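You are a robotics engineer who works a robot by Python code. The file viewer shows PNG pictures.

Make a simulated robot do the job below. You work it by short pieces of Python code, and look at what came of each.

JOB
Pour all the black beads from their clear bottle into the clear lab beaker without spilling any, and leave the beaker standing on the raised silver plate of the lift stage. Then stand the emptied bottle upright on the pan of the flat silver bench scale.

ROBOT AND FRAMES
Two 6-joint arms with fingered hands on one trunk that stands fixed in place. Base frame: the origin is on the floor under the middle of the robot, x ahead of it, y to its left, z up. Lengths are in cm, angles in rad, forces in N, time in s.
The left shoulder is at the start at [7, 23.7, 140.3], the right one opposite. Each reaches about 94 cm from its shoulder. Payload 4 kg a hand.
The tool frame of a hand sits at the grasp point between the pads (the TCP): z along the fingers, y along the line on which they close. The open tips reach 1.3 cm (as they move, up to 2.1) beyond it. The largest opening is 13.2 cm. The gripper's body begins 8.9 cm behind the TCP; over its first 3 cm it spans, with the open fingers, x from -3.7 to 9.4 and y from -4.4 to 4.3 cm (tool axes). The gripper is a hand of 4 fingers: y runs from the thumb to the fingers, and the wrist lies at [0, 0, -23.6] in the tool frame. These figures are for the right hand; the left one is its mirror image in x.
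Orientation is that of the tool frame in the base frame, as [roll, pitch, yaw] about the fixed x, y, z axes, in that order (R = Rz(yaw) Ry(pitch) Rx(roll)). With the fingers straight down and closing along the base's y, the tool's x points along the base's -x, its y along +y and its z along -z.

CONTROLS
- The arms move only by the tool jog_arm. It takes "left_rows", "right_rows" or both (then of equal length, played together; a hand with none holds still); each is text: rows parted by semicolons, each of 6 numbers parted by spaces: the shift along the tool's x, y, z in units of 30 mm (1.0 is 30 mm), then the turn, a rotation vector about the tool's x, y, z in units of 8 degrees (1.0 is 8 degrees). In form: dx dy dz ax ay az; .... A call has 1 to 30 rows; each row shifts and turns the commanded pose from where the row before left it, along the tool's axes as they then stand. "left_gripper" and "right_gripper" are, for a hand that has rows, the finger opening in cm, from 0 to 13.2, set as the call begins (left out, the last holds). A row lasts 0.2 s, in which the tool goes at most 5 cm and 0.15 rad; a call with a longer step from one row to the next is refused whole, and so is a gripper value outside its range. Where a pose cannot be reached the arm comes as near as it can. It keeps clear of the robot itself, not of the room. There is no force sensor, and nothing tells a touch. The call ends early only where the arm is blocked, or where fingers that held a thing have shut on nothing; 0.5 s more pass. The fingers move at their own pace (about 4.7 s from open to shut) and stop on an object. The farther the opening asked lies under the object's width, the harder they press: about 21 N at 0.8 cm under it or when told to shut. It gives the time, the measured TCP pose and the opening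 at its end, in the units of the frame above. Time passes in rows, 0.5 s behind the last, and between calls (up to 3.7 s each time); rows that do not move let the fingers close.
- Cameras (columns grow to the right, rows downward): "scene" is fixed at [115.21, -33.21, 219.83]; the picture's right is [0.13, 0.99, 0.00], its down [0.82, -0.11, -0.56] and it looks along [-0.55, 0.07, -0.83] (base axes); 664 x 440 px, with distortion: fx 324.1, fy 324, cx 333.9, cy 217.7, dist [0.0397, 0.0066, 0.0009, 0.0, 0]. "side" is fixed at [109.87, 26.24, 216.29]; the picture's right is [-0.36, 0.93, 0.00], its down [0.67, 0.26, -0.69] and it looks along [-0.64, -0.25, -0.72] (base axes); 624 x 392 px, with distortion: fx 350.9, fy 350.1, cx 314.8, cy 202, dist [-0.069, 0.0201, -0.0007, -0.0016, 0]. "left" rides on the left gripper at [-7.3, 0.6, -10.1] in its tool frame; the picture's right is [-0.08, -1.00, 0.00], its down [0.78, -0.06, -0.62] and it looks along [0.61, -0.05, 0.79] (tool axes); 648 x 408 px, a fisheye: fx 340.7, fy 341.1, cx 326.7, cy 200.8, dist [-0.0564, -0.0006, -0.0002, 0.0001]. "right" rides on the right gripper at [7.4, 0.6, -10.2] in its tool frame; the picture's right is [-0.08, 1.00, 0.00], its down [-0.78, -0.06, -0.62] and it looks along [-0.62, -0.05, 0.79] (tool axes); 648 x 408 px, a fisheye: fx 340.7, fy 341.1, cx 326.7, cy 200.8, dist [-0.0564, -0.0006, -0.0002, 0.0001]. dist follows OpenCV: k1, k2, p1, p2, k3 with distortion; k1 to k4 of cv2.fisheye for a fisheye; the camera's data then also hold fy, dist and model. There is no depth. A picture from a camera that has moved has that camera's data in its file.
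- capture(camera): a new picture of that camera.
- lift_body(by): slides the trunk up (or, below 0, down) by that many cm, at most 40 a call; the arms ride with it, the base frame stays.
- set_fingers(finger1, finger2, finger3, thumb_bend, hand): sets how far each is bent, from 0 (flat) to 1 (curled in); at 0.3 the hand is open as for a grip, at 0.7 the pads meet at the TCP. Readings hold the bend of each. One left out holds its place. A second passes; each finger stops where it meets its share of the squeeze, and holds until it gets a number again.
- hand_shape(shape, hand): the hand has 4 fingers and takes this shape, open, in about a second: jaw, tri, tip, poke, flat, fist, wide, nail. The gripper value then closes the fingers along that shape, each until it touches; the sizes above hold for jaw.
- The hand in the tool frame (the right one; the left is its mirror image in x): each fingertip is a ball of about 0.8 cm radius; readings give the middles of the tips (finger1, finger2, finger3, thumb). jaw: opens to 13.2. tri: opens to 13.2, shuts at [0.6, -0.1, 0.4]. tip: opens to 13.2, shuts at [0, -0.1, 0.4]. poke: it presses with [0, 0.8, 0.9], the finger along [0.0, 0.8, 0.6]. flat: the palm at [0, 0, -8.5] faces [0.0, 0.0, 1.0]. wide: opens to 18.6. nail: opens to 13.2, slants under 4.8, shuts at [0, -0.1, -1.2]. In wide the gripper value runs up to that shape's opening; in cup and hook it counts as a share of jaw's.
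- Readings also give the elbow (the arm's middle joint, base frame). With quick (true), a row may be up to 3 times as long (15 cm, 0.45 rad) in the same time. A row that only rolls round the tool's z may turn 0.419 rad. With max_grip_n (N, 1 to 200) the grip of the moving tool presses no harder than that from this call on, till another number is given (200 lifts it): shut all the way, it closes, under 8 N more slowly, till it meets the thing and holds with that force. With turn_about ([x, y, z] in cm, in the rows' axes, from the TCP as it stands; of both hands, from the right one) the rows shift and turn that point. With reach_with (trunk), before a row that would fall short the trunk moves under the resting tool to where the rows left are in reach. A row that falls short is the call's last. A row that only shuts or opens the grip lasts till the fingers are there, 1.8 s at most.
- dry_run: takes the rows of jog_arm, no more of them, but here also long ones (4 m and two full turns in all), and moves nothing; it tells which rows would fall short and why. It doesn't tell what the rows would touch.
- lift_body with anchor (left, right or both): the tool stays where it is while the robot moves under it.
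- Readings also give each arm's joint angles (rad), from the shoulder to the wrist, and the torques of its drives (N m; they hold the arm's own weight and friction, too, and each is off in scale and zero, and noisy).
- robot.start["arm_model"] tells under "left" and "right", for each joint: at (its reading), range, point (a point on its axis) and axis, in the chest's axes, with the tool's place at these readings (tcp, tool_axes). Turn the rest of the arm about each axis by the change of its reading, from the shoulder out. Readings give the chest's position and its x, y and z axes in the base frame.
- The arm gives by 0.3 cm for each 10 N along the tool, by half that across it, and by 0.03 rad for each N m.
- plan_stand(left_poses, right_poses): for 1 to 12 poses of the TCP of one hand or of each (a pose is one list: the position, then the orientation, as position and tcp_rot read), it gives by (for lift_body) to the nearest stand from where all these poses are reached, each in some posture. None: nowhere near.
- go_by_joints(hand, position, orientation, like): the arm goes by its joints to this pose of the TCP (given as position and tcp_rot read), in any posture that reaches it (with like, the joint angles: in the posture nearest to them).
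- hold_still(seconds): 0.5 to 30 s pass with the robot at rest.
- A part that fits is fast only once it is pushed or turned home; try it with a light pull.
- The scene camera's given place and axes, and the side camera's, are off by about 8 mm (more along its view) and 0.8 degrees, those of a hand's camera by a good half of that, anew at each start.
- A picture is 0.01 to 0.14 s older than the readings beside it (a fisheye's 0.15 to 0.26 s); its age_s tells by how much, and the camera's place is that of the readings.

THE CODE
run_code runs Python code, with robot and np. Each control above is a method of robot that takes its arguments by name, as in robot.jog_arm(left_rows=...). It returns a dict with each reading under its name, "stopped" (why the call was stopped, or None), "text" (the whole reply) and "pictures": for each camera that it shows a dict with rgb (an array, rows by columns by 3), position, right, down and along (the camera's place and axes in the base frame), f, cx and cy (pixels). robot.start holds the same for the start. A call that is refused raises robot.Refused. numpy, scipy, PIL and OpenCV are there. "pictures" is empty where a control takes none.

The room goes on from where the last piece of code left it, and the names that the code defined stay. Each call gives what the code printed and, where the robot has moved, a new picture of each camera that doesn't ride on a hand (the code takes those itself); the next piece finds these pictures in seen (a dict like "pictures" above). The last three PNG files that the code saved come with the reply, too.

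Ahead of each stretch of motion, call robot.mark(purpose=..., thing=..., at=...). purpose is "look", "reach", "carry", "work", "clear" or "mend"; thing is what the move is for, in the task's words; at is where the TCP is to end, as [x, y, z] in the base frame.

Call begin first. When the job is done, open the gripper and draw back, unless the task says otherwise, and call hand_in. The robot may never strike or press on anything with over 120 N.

Request:
begin()

```text
The code runs in /workdir/runs/start0.
time_s: 0.0
left_position: [42.48, 60.17, 148.32]
left_tcp_rot: [3.141, 0.0, -3.141]
left_gripper_width: 13.17
left_shape: jaw
left_bend: [0.3, 0.3, 0.3, 0.3]
left_fingertips: [[-2.3, 7.35, 0.53], [-0.03, 7.42, 0.55], [2.3, 7.37, 0.51], [-0.03, -7.63, 0.38]]
left_joint angles: [-0.016, 2.293, 0.0, 1.279, -0.866, 1.747, -1.792]
left_joint torques: [9.41, 16.31, -1.03, -3.73, -0.13, -0.08, 0.12]
left_elbow: [10.64, 50.45, 164.11]
right_position: [36.66, -39.54, 143.3]
right_tcp_rot: [-3.141, 0.0, -3.141]
right_gripper_width: 13.21
right_shape: jaw
right_bend: [0.3, 0.3, 0.3, 0.3]
right_fingertips: [[2.27, 7.38, 0.52], [0.01, 7.33, 0.46], [-2.26, 7.45, 0.52], [-0.13, -7.51, 0.38]]
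right_joint angles: [0.257, 2.424, 0.0, 2.005, -0.691, 1.492, 1.852]
right_joint torques: [3.8, 9.91, -0.32, -7.19, 0.09, 0.01, 0.06]
right_elbow: [3.24, -47.15, 167.21]
trunk travel left (down, up): [-88.5, 5.5]
chest position: [0.04, 0.01, 140.23]
chest axes: [[1.0, 0.0003, -0.0002], [-0.0003, 1.0, 0.0], [0.0002, 0.0, 1.0]]
at 0 s; pictures: scene, side
```

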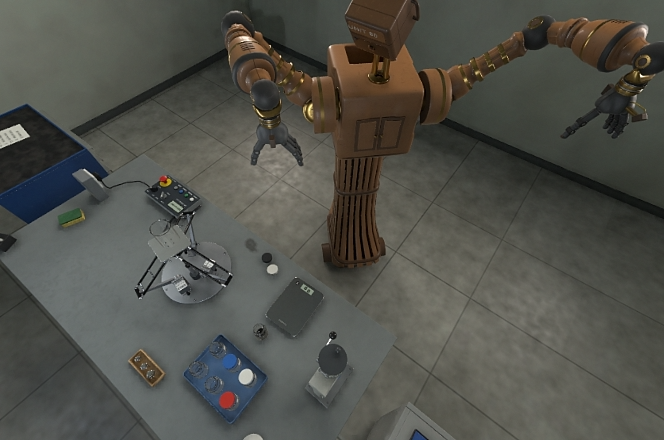

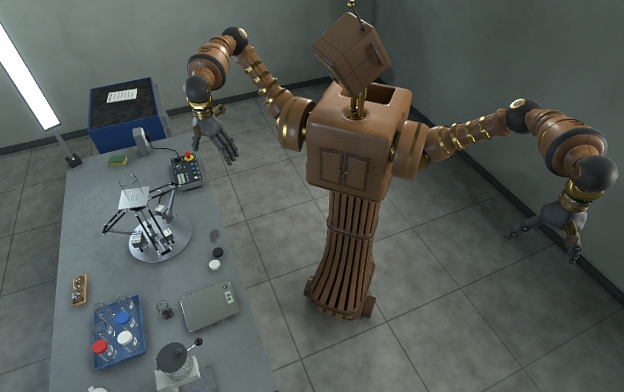

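```python
import cv2, pickle
from PIL import Image
print(robot.start.keys())
P=robot.start['pictures']
for k,v in P.items():
    print(k,{a:b for a,b in v.items() if a!='rgb'})
print(robot.start['arm_model'])
def crop(p,box,s,name):
    im=Image.fromarray(p['rgb']).crop(box); im=im.resize((im.width*s,im.height*s),Image.BICUBIC); im.save(name)
crop(P['scene'],(110,160,370,440),4,'a.png')
crop(P['side'],(60,140,270,392),5,'b.png')
r=robot.capture(camera='right')
print(r.keys())
R0=r['pictures']['right']
print({a:b for a,b in R0.items() if a!='rgb'})
crop(R0,(0,0,648,408),2,'c.png')
```

```text
dict_keys(['stopped', 'text', 'time_s', 'left_position', 'left_tcp_rot', 'left_gripper_width', 'left_shape', 'left_bend', 'left_fingertips', 'left_joint angles', 'left_joint torques', 'left_elbow', 'right_position', 'right_tcp_rot', 'right_gripper_width', 'right_shape', 'right_bend', 'right_fingertips', 'right_joint angles', 'right_joint torques', 'right_elbow', 'trunk travel left (down, up)', 'chest position', 'chest axes', 'pictures', 'arm_model'])
scene {'position': array([115.21, -33.21, 219.83]), 'right': array([0.1303, 0.9915, 0.    ]), 'down': array([ 0.8238, -0.1083, -0.5564]), 'along': array([-0.5516,  0.0725, -0.8309]), 'f': 324.1, 'cx': 333.9, 'cy': 217.7, 'fy': 324.0, 'dist': array([0.0397, 0.0066, 0.0009, 0.    , 0.    ]), 'model': 'radial', 'age_s': 0.109}
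right {'position': array([ 29.22, -39.08, 153.4 ]), 'right': array([ 0.0778,  0.997 , -0.001 ]), 'down': array([ 0.7848, -0.0606,  0.6168]), 'along': array([ 0.6148, -0.0488, -0.7871]), 'f': 340.7, 'cx': 326.7, 'cy': 200.8, 'fy': 341.1, 'dist': array([-0.0564, -0.0006, -0.0002,  0.0001]), 'model': 'fisheye', 'age_s': 0.196}
left {'position': array([ 49.82,  60.72, 158.29]), 'right': array([ 0.0776, -0.997 ,  0.0011]), 'down': array([-0.7837, -0.0603,  0.6183]), 'along': array([-0.6163, -0.0489, -0.786 ]), 'f': 340.7, 'cx': 326.7, 'cy': 200.8, 'fy': 341.1, 'dist': array([-0.0564, -0.0006, -0.0002,  0.0001]), 'model': 'fisheye', 'age_s': 0.198}
side {'position': array([109.87,  26.24, 216.29]), 'right': array([-0.3638,  0.9315,  0.    ]), 'down': array([ 0.6741,  0.2633, -0.6902]), 'along': array([-0.6429, -0.2511, -0.7236]), 'f': 350.9, 'cx': 314.8, 'cy': 202.0, 'fy': 350.1, 'dist': array([-0.069 ,  0.0201, -0.0007, -0.0016,  0.    ]), 'model': 'radial', 'age_s': 0.088}
{'left': {'at': [-0.01588, 2.29389, 0.0, 1.27863, -0.86568, 1.74707, -1.79193], 'range': [[-1.15192, 2.96706], [-0.40143, 2.56563], [0.0, 0.0], [0.03491, 2.51327], [-2.86234, 2.86234], [-2.00713, 2.00713], [-3.00197, 3.00197]], 'point': [[6.97, 16.37, 0.03], [6.97, 23.67, 0.03], [7.08, 31.73, 7.14], [10.46, 50.54, 23.69], [20.09, 55.14, 27.61], [42.4, 60.16, 31.69], [42.4, 60.16, 26.19]], 'axis': [[0.0, -1.0, 0.0], [0.9999, 0.0, -0.0156], [0.0, 0.0, 0.0], [-0.0117, 0.6617, -0.7496], [-0.9605, -0.2159, -0.1757], [-0.2193, 0.9756, 0.0], [-0.0002, -0.0001, 1.0]], 'slides': [False, False, False, False, False, False, False], 'tcp': [42.41, 60.16, 8.05], 'tool_axes': [[-1.0, 0.0, -0.0002], [0.0, 1.0, 0.0001], [0.0002, 0.0001, -1.0]]}, 'right': {'at': [0.25587, 2.42513, 0.0, 2.00538, -0.69098, 1.49226, 1.85092],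 'range': [[-1.15192, 2.96706], [-0.40143, 2.56563], [0.0, 0.0], [0.03491, 2.51327], [-2.86234, 2.86234], [-2.00713, 2.00713], [-3.00197, 3.00197]], 'point': [[6.97, -16.38, 0.03], [6.97, -23.68, 0.03], [4.91, -30.74, 7.87], [3.14, -47.22, 26.96], [14.35, -46.06, 28.52], [36.6, -39.64, 26.72], [36.6, -39.63, 21.22]], 'axis': [[0.0, -1.0, 0.0], [-0.9674, 0.0, -0.2533], [0.0, 0.0, 0.0], [-0.1664, 0.7541, 0.6354], [0.9579, 0.2765, -0.0773], [-0.2773, 0.9608, 0.0], [0.0011, 0.0003, -1.0]], 'slides': [False, False, False, False, False, False, False], 'tcp': [36.62, -39.63, 3.09], 'tool_axes': [[-1.0, -0.0008, -0.0011], [-0.0008, 1.0, 0.0003], [0.0011, 0.0003, -1.0]]}}
dict_keys(['stopped', 'text', 'taken', 'pictures'])
{'position': array([ 29.22, -39.08, 153.4 ]), 'right': array([ 0.0778,  0.997 , -0.001 ]), 'down': array([ 0.7848, -0.0606,  0.6168]), 'along': array([ 0.6148, -0.0488, -0.7871]), 'f': 340.7, 'cx': 326.7, 'cy': 200.8, 'fy': 341.1, 'dist': array([-0.0564, -0.0006, -0.0002,  0.0001]), 'model': 'fisheye', 'age_s': 0.196}
at 0 s; pictures: a.png, b.png, c.png
```

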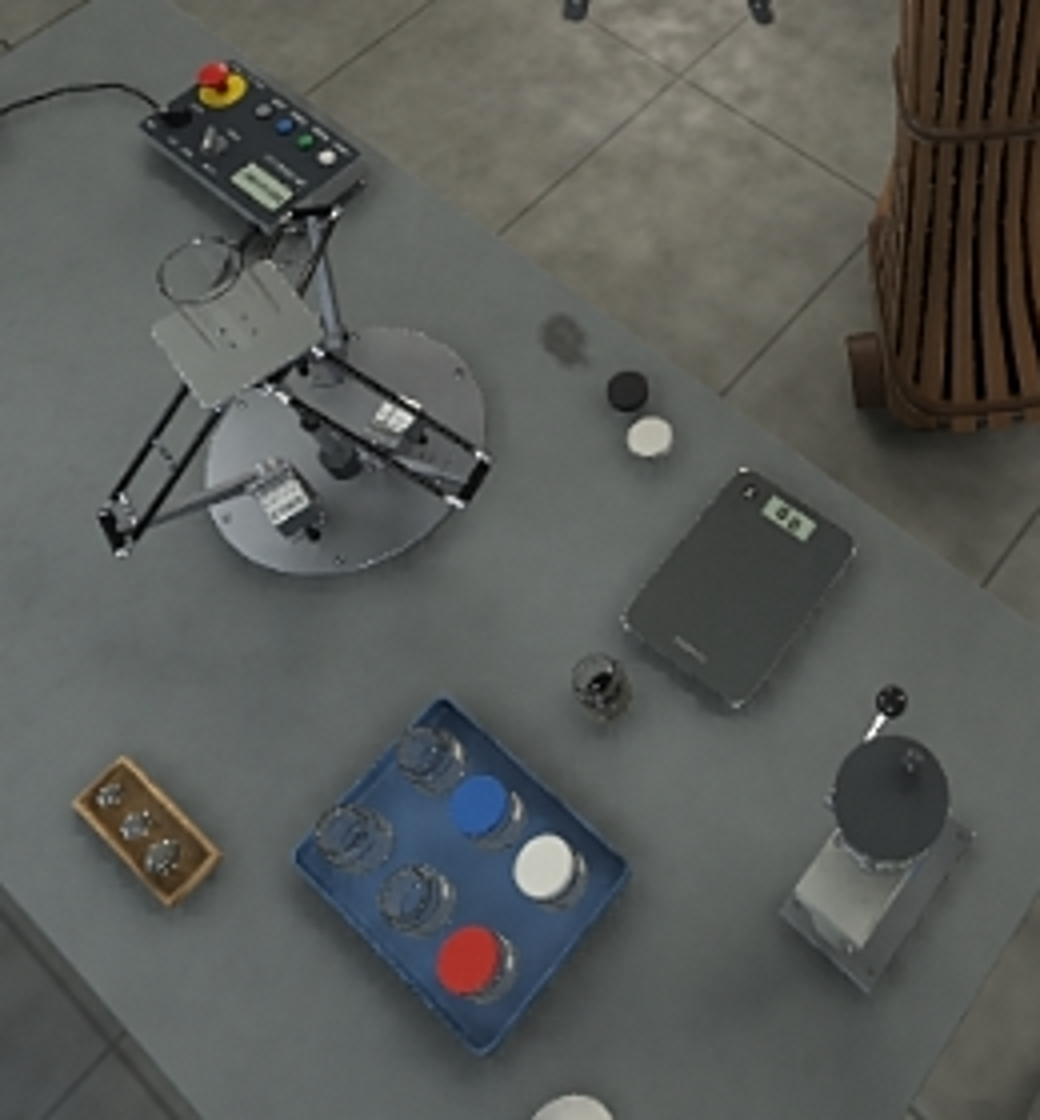

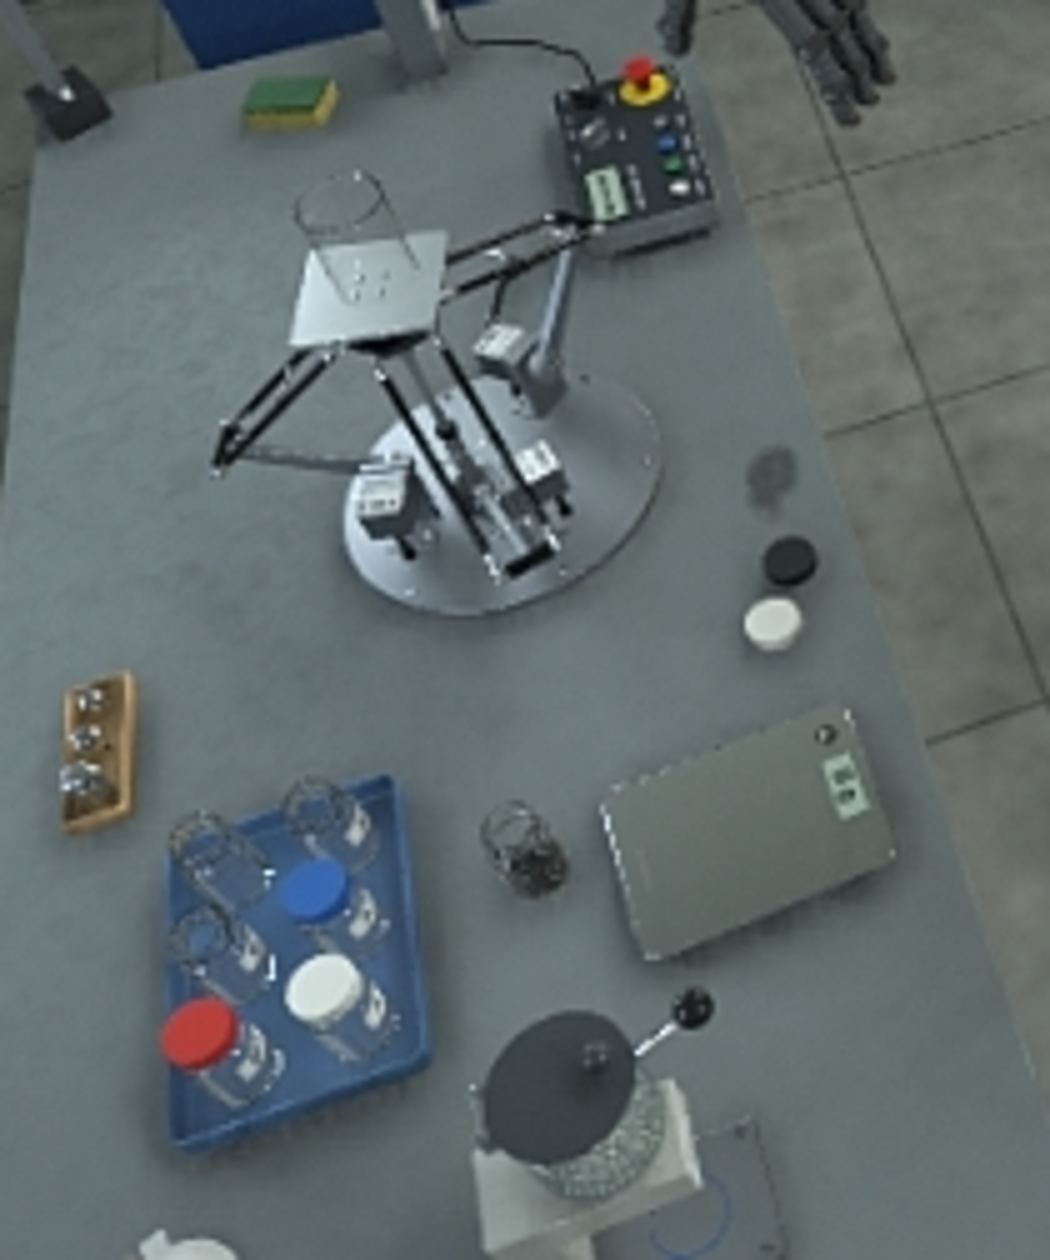

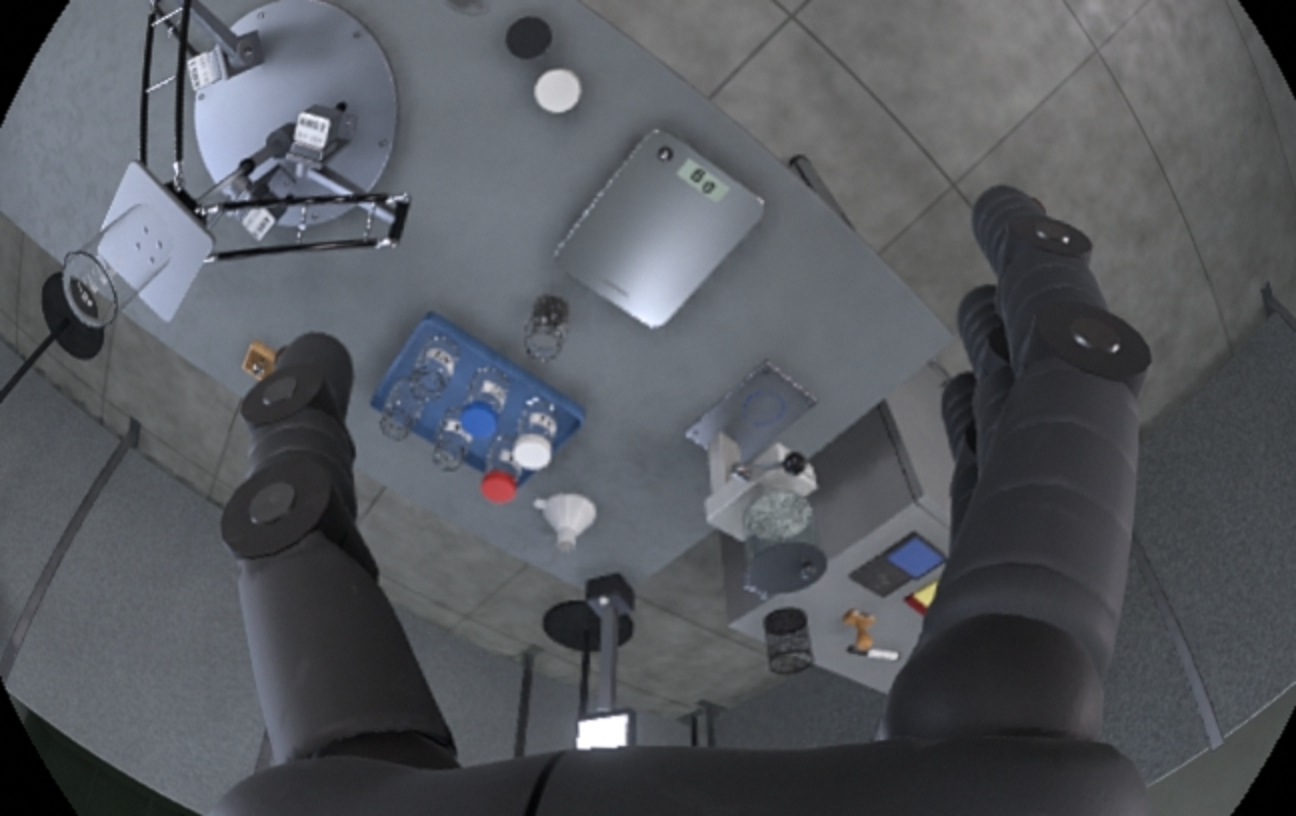

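```python
from scipy.spatial.transform import Rotation as Rot
from scipy.optimize import least_squares
np.set_printoptions(precision=3,suppress=True,linewidth=150)
def K(p): return np.array([[p['f'],0,p['cx']],[0,p['fy'],p['cy']],[0,0,1.]])
def Rc(p):
    M=np.stack([p['right'],p['down'],p['along']],1); u,s,vt=np.linalg.svd(M); return u@vt
def ray(p,uv):
    pt=np.array([[uv]],float)
    if p['model']=='fisheye': n=cv2.fisheye.undistortPoints(pt,K(p),np.array(p['dist'],float))[0,0]
    else: n=cv2.undistortPoints(pt,K(p),np.array(p['dist'],float))[0,0]
    d=Rc(p)@np.array([n[0],n[1],1]); return d/np.linalg.norm(d)
def proj(p,X):
    X=np.atleast_2d(np.array(X,float)); c=(X-p['position'])@Rc(p)
    if p['model']=='fisheye':
        r=np.hypot(c[:,0],c[:,1]); th=np.arctan2(r,c[:,2]); k=p['dist']
        td=th*(1+k[0]*th**2+k[1]*th**4+k[2]*th**6+k[3]*th**8)
        return np.stack([p['f']*td*c[:,0]/r+p['cx'],p['fy']*td*c[:,1]/r+p['cy']],1)
    return cv2.projectPoints(c,np.zeros(3),np.zeros(3),K(p),np.array(p['dist'],float))[0][:,0]
def tri(obs):
    A=np.zeros((3,3));b=np.zeros(3)
    for p,uv in obs:
        d=ray(p,uv);M=np.eye(3)-np.outer(d,d);A+=M;b+=M@p['position']
    X=np.linalg.solve(A,b)
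    return X,[np.round(proj(p,X)[0]-uv,1) for p,uv in obs]
def onz(p,uv,z):
    d=ray(p,uv);return p['position']+d*(z-p['position'][2])/d[2]
from PIL import ImageDraw
def zoom(p,box,s,name=None,pts=None,grid=10,gain=1.0,lines=None):
    a=np.clip(p['rgb'].astype(float)*gain,0,255).astype(np.uint8)
    im=Image.fromarray(a).crop(box); im=im.resize((im.width*s,im.height*s),Image.BICUBIC)
    d=ImageDraw.Draw(im)
    f=lambda u,v:((u-box[0]+.5)*s,(v-box[1]+.5)*s)
    if grid:
        for u in range((box[0]//grid+1)*grid,box[2],grid):
            x,_=f(u,0); d.line([(x,0),(x,6)],fill='yellow'); d.text((x-8,7),str(u),fill='yellow')
        for v in range((box[1]//grid+1)*grid,box[3],grid):
            _,y=f(0,v); d.line([(0,y),(6,y)],fill='yellow'); d.text((7,y-5),str(v),fill='yellow')
    if pts is not None:
        for u,v in pts:
            x,y=f(u,v); d.ellipse([x-1,y-1,x+1,y+1],fill='red')
    if name: im.save(name)
    return im
def cat(ims,name):
    W=sum(i.width for i in ims);H=max(i.height for i in ims);o=Image.new('RGB',(W,H));x=0
    for i in ims:o.paste(i,(x,0));x+=i.width
    o.save(name)
def avg(cam,n=6):
    ps=[robot.capture(camera=cam)['pictures'][cam] for i in range(n)]
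    q=dict(ps[-1]); q['rgb']=np.mean([p['rgb'].astype(float) for p in ps],0).round().astype(np.uint8); 
    print(cam,np.std(ps[0]['rgb'].astype(float)-ps[1]['rgb']))
    return q
S0=avg('scene');D0=avg('side');R0=avg('right')
cat([zoom(S0,(240,310,285,355),12),zoom(D0,(145,290,190,335),12),zoom(R0,(250,140,295,185),12)],'a.png')
cat([zoom(S0,(140,205,200,275),10),zoom(D0,(105,160,165,230),10),zoom(R0,(20,70,120,175),7)],'b.png')
cat([zoom(S0,(255,270,335,345),7),zoom(D0,(170,270,250,345),7),zoom(R0,(270,55,390,170),5)],'c.png')
```

```text
scene 1.08224243436722
side 1.1434329140951238
right 1.2483729064195288
at 0 s; pictures: a.png, b.png, c.png
```

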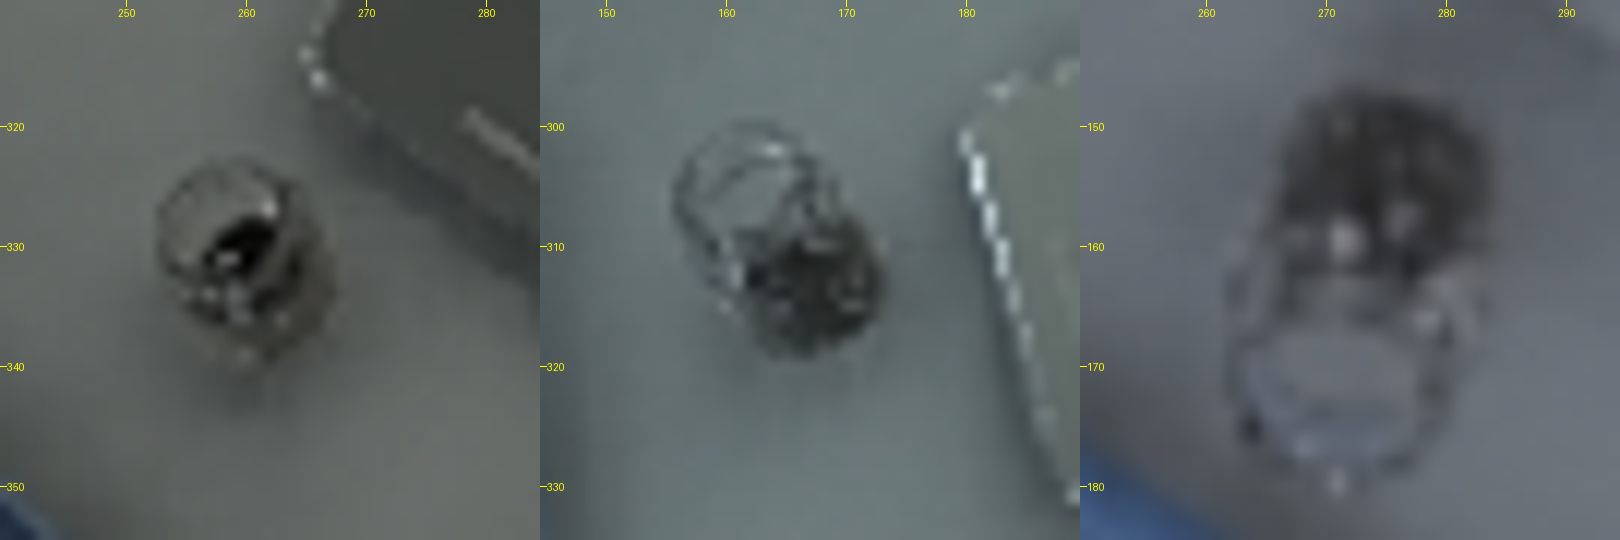

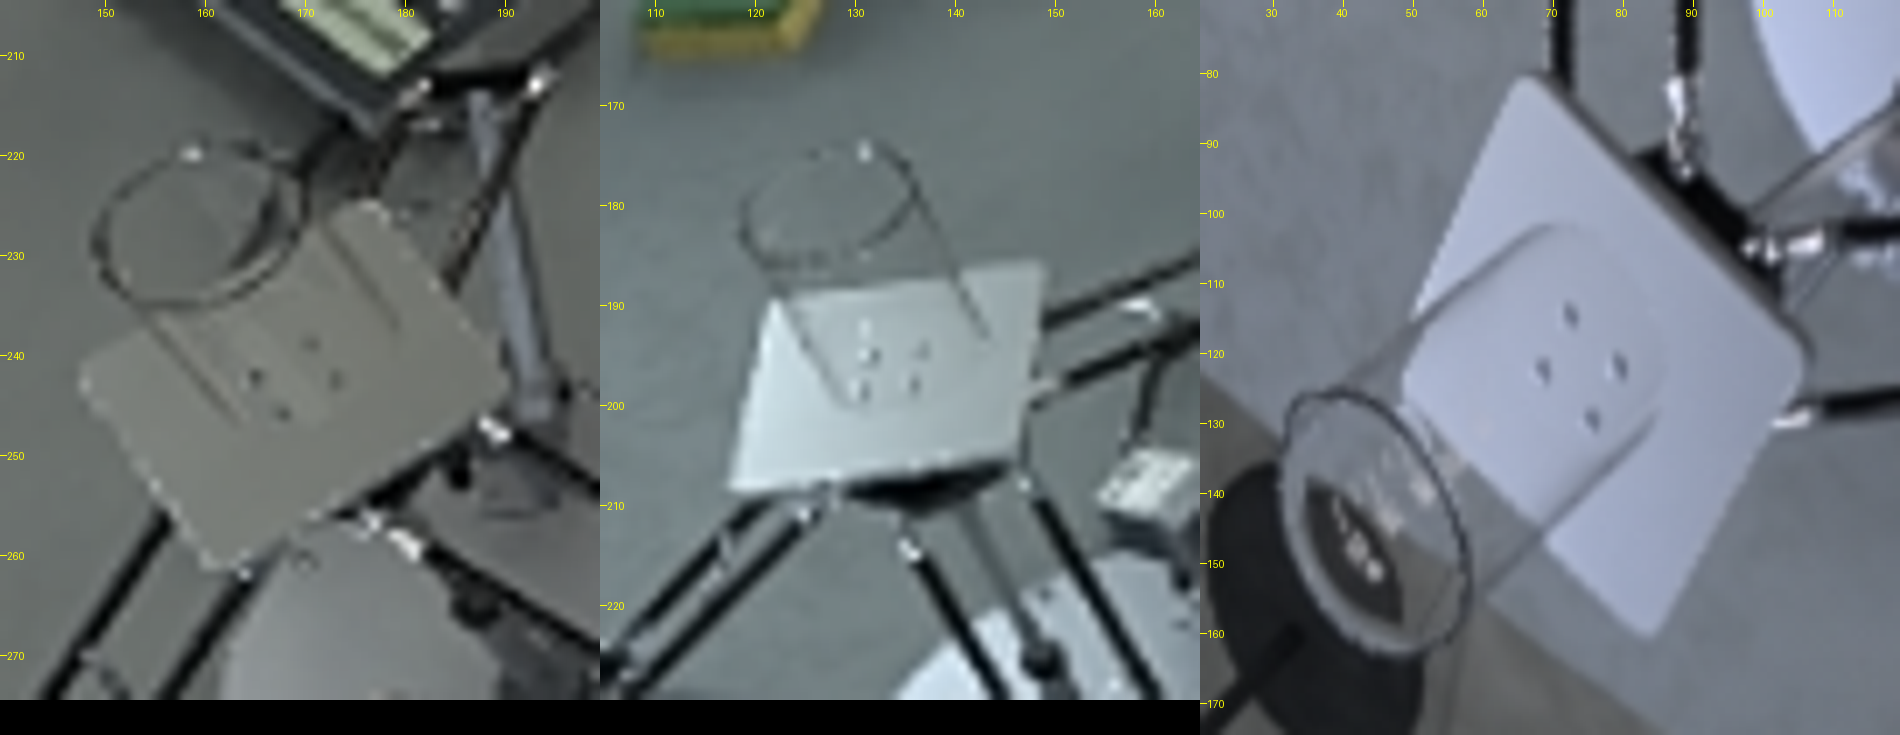

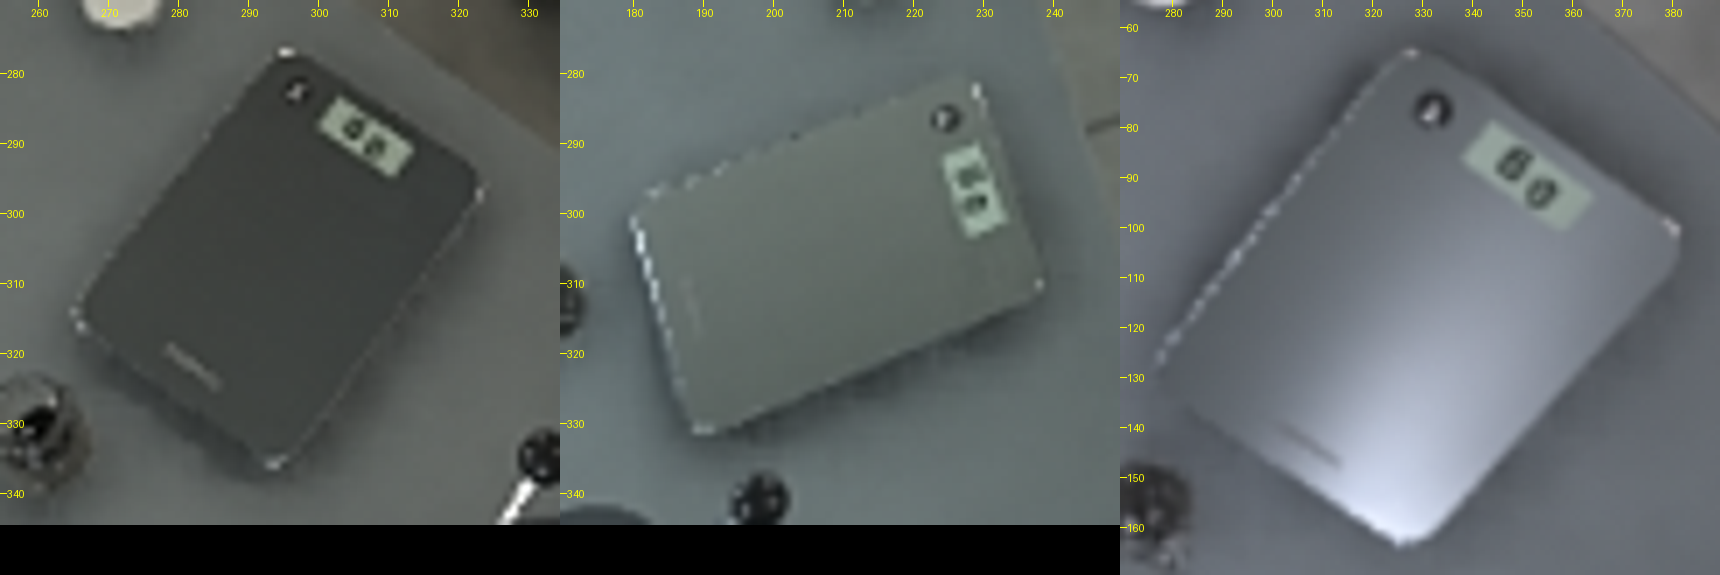

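```python
F={
'mouth':[(258,328),(161.3,305),(270.8,173)],
'botbase':[(261.5,334),(167,314),(275,155)],
'beakrim':[(159.5,227),(127.3,180),(45,144.3)],
'h1':[(170.7,238.8),(136.8,194.5),(72.5,114.5)],
'h2':[(173,242.6),(136,198),(79.6,122)],
'h3':[(167.8,246),(131,198.6),(75.7,129.3)],
'h4':[(165,242.2),(131.9,195),(68.6,122.4)],
'btn':[(296.8,282.5),(224.6,286.4),(332,76.3)],
'lcd':[(306.7,289),(228.6,296.8),(351,89.7)],
'sc1':[(295,276),(229,280),(328,63)],
'sc2':[(324.5,296.5),(239.5,310.5),(383.5,102)],
'sc3':[(294,338),(188.5,332.5),(327,165.5)],
'sc4':[(264,315),(179,298),(275,129)],
}
for k,v in F.items():
    X,e=tri(list(zip([S0,D0,R0],v))); print(k,X,e)
cat([zoom(S0,(240,235,290,285),8),zoom(D0,(195,225,240,280),8),zoom(R0,(215,0,305,65),6)],'a.png')
cat([zoom(S0,(180,325,275,430),6),zoom(D0,(85,285,155,375),7),zoom(R0,(180,150,305,285),5)],'b.png')
cat([zoom(S0,(235,100,315,180),8),zoom(D0,(180,90,250,170),8)],'c.png')
```

```text
mouth [ 72.854 -57.29   84.687] [array([ 4.3, -5.7]), array([-5. ,  4.7]), array([-4.4, -1.1])]
botbase [ 72.895 -57.48   76.146] [array([ 3.9, -5.8]), array([-4.4,  4.9]), array([-4.5, -0.6])]
beakrim [ 41.334 -87.157 117.294] [array([ 4.9, -3.8]), array([-5.6,  3.5]), array([-4. , -3.5])]
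h1 [ 40.58  -87.208 107.722] [array([ 4.4, -4.1]), array([-5.4,  3.7]), array([-3.3, -3.2])]
h2 [ 42.468 -86.016 107.735] [array([ 4.6, -4.2]), array([-5.5,  3.8]), array([-3.6, -3.1])]
h3 [ 43.67  -87.798 107.755] [array([ 4.6, -4.5]), array([-5.6,  3.9]), array([-3.4, -3. ])]
h4 [ 41.809 -89.054 107.788] [array([ 4.7, -4.4]), array([-5.7,  3.9]), array([-3.3, -3.3])]
btn [ 52.225 -40.893  77.305] [array([ 3.4, -4.7]), array([-3.5,  4.1]), array([-5. , -0.8])]
lcd [ 55.948 -36.637  77.189] [array([ 3.3, -4.8]), array([-3.5,  4.1]), array([-4.7, -0.8])]
sc1 [ 48.703 -41.35   76.96 ] [array([ 3.8, -4.7]), array([-4.5,  4.1]), array([-4.2, -1.9])]
sc2 [ 59.904 -28.971  76.636] [array([ 2.9, -5.8]), array([-3.3,  5. ]), array([-4.9, -0.2])]
sc3 [ 76.576 -43.759  77.216] [array([ 3.6, -6.2]), array([-4.9,  5.1]), array([-3.7, -1. ])]
sc4 [ 65.009 -56.301  77.056] [array([ 3.6, -5.9]), array([-3.6,  5.2]), array([-5.4,  0.1])]
at 0 s; pictures: a.png, b.png, c.png
```

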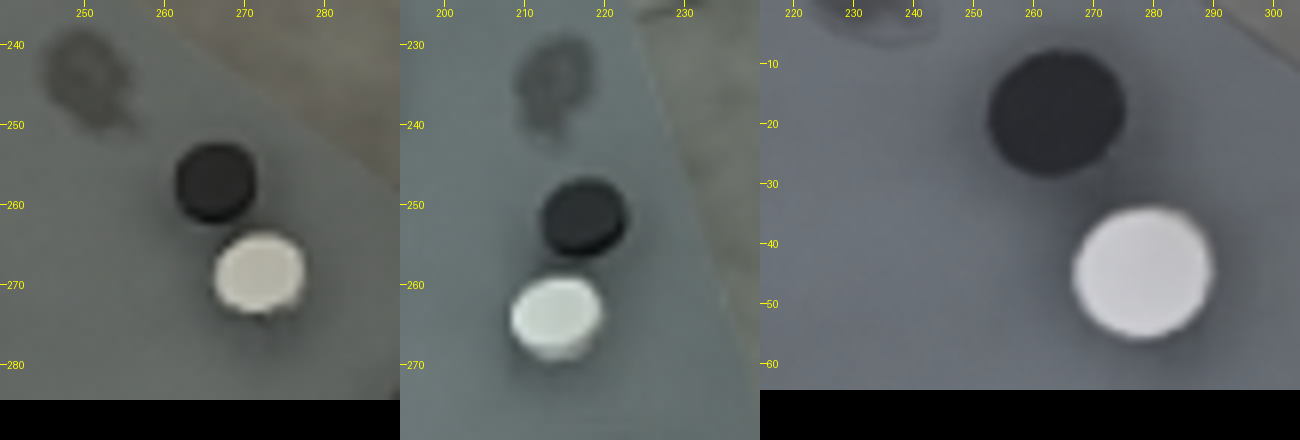

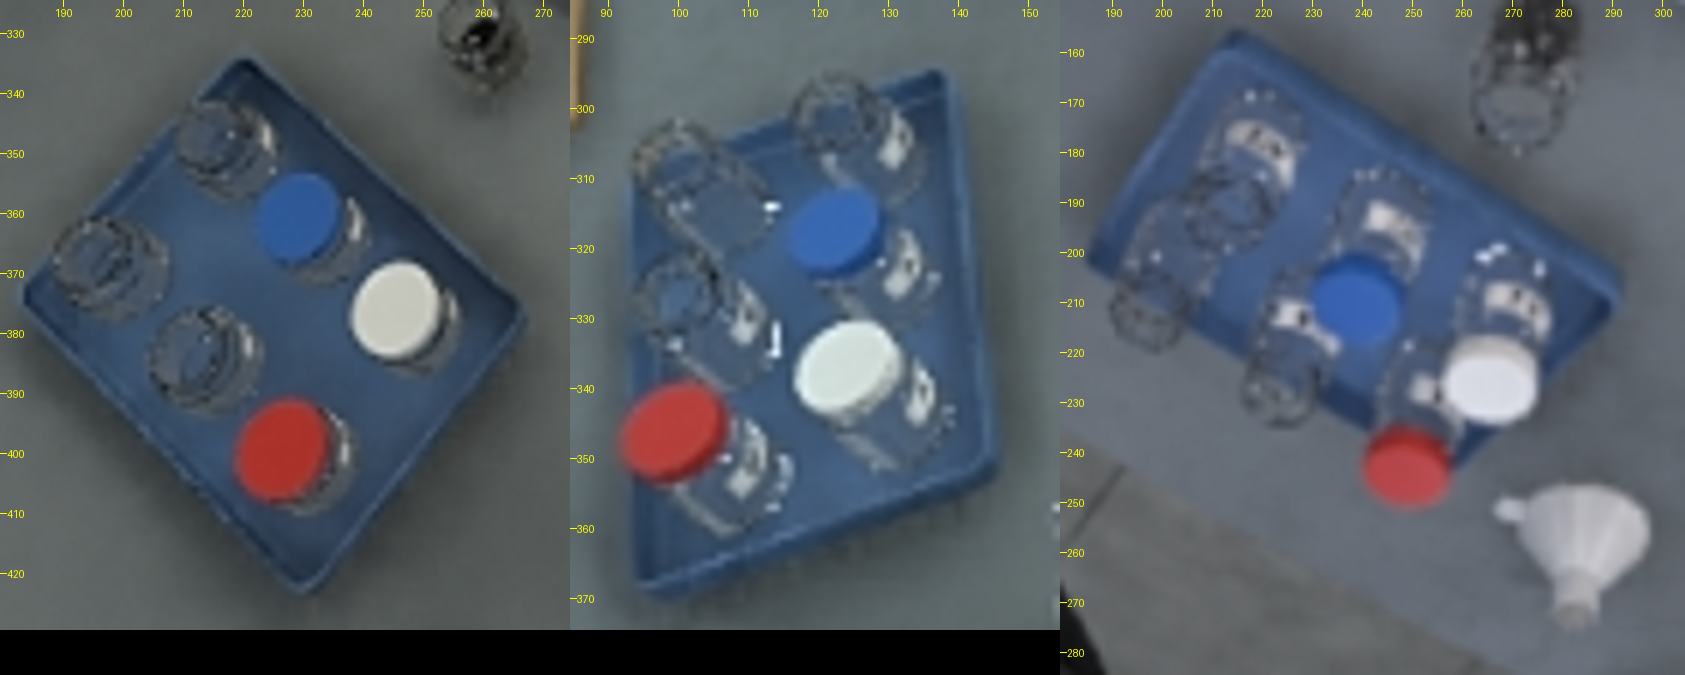

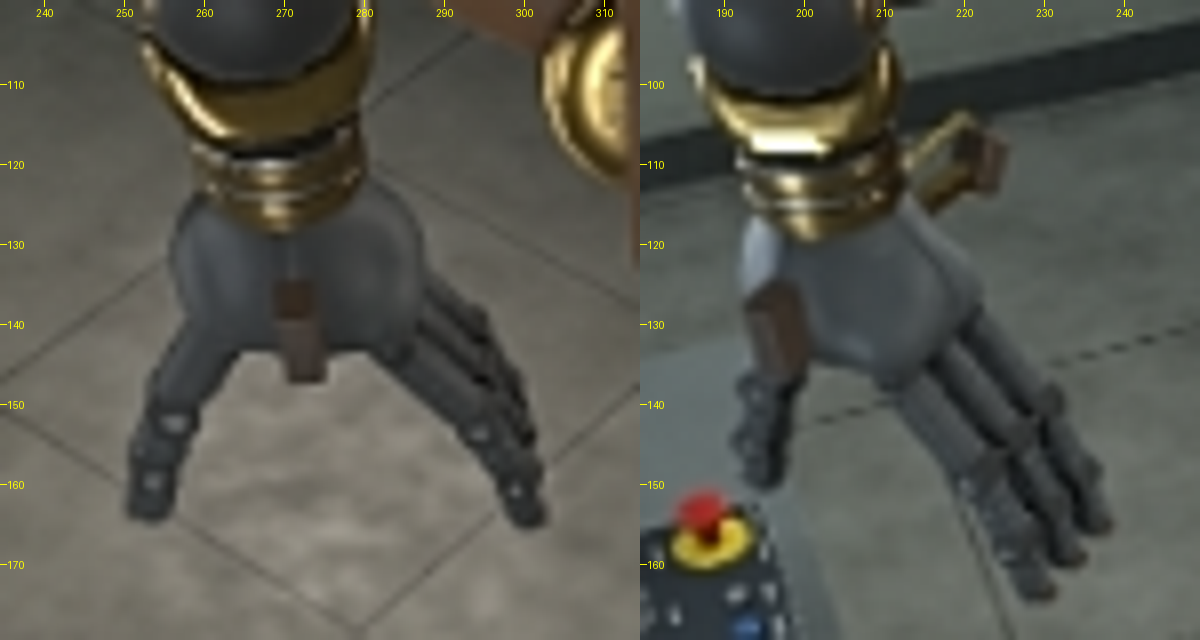

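```python
st=robot.start
def RT(r,h='right'): return Rot.from_euler('xyz',r[h+'_tcp_rot']).as_matrix(),np.array(r[h+'_position'])
def tips(r,h='right'):
    R,t=RT(r,h); return np.array(r[h+'_fingertips'])@R.T+t
TR=tips(st);TL=tips(st,'left')
for p in (S0,D0): print(proj(p,TR),proj(p,TL))
print(proj(R0,TR))
cat([zoom(S0,(245,130,310,175),12,pts=proj(S0,TR)),zoom(D0,(185,125,245,170),12,pts=proj(D0,TR))],'a.png')
cat([zoom(S0,(550,95,630,150),10,pts=proj(S0,TL)),zoom(D0,(500,215,590,275),10,pts=proj(D0,TL))],'b.png')
zoom(R0,(0,0,648,408),3,'c.png',pts=proj(R0,TR),grid=20,gain=1.4)
```

```text
[[305.541 146.557]
 [305.949 151.252]
 [306.913 156.294]
 [260.577 155.53 ]] [[621.091 126.595]
 [616.783 121.9  ]
 [612.249 117.084]
 [570.507 126.529]]
[[233.86  155.49 ]
 [230.186 159.354]
 [226.92  163.741]
 [192.288 149.464]] [[573.321 261.149]
 [572.543 254.016]
 [571.373 246.658]
 [509.637 236.467]]
[[516.396 124.983]
 [505.65  174.191]
 [496.255 214.679]
 [157.162 200.023]]
at 0 s; pictures: a.png, b.png, c.png
```

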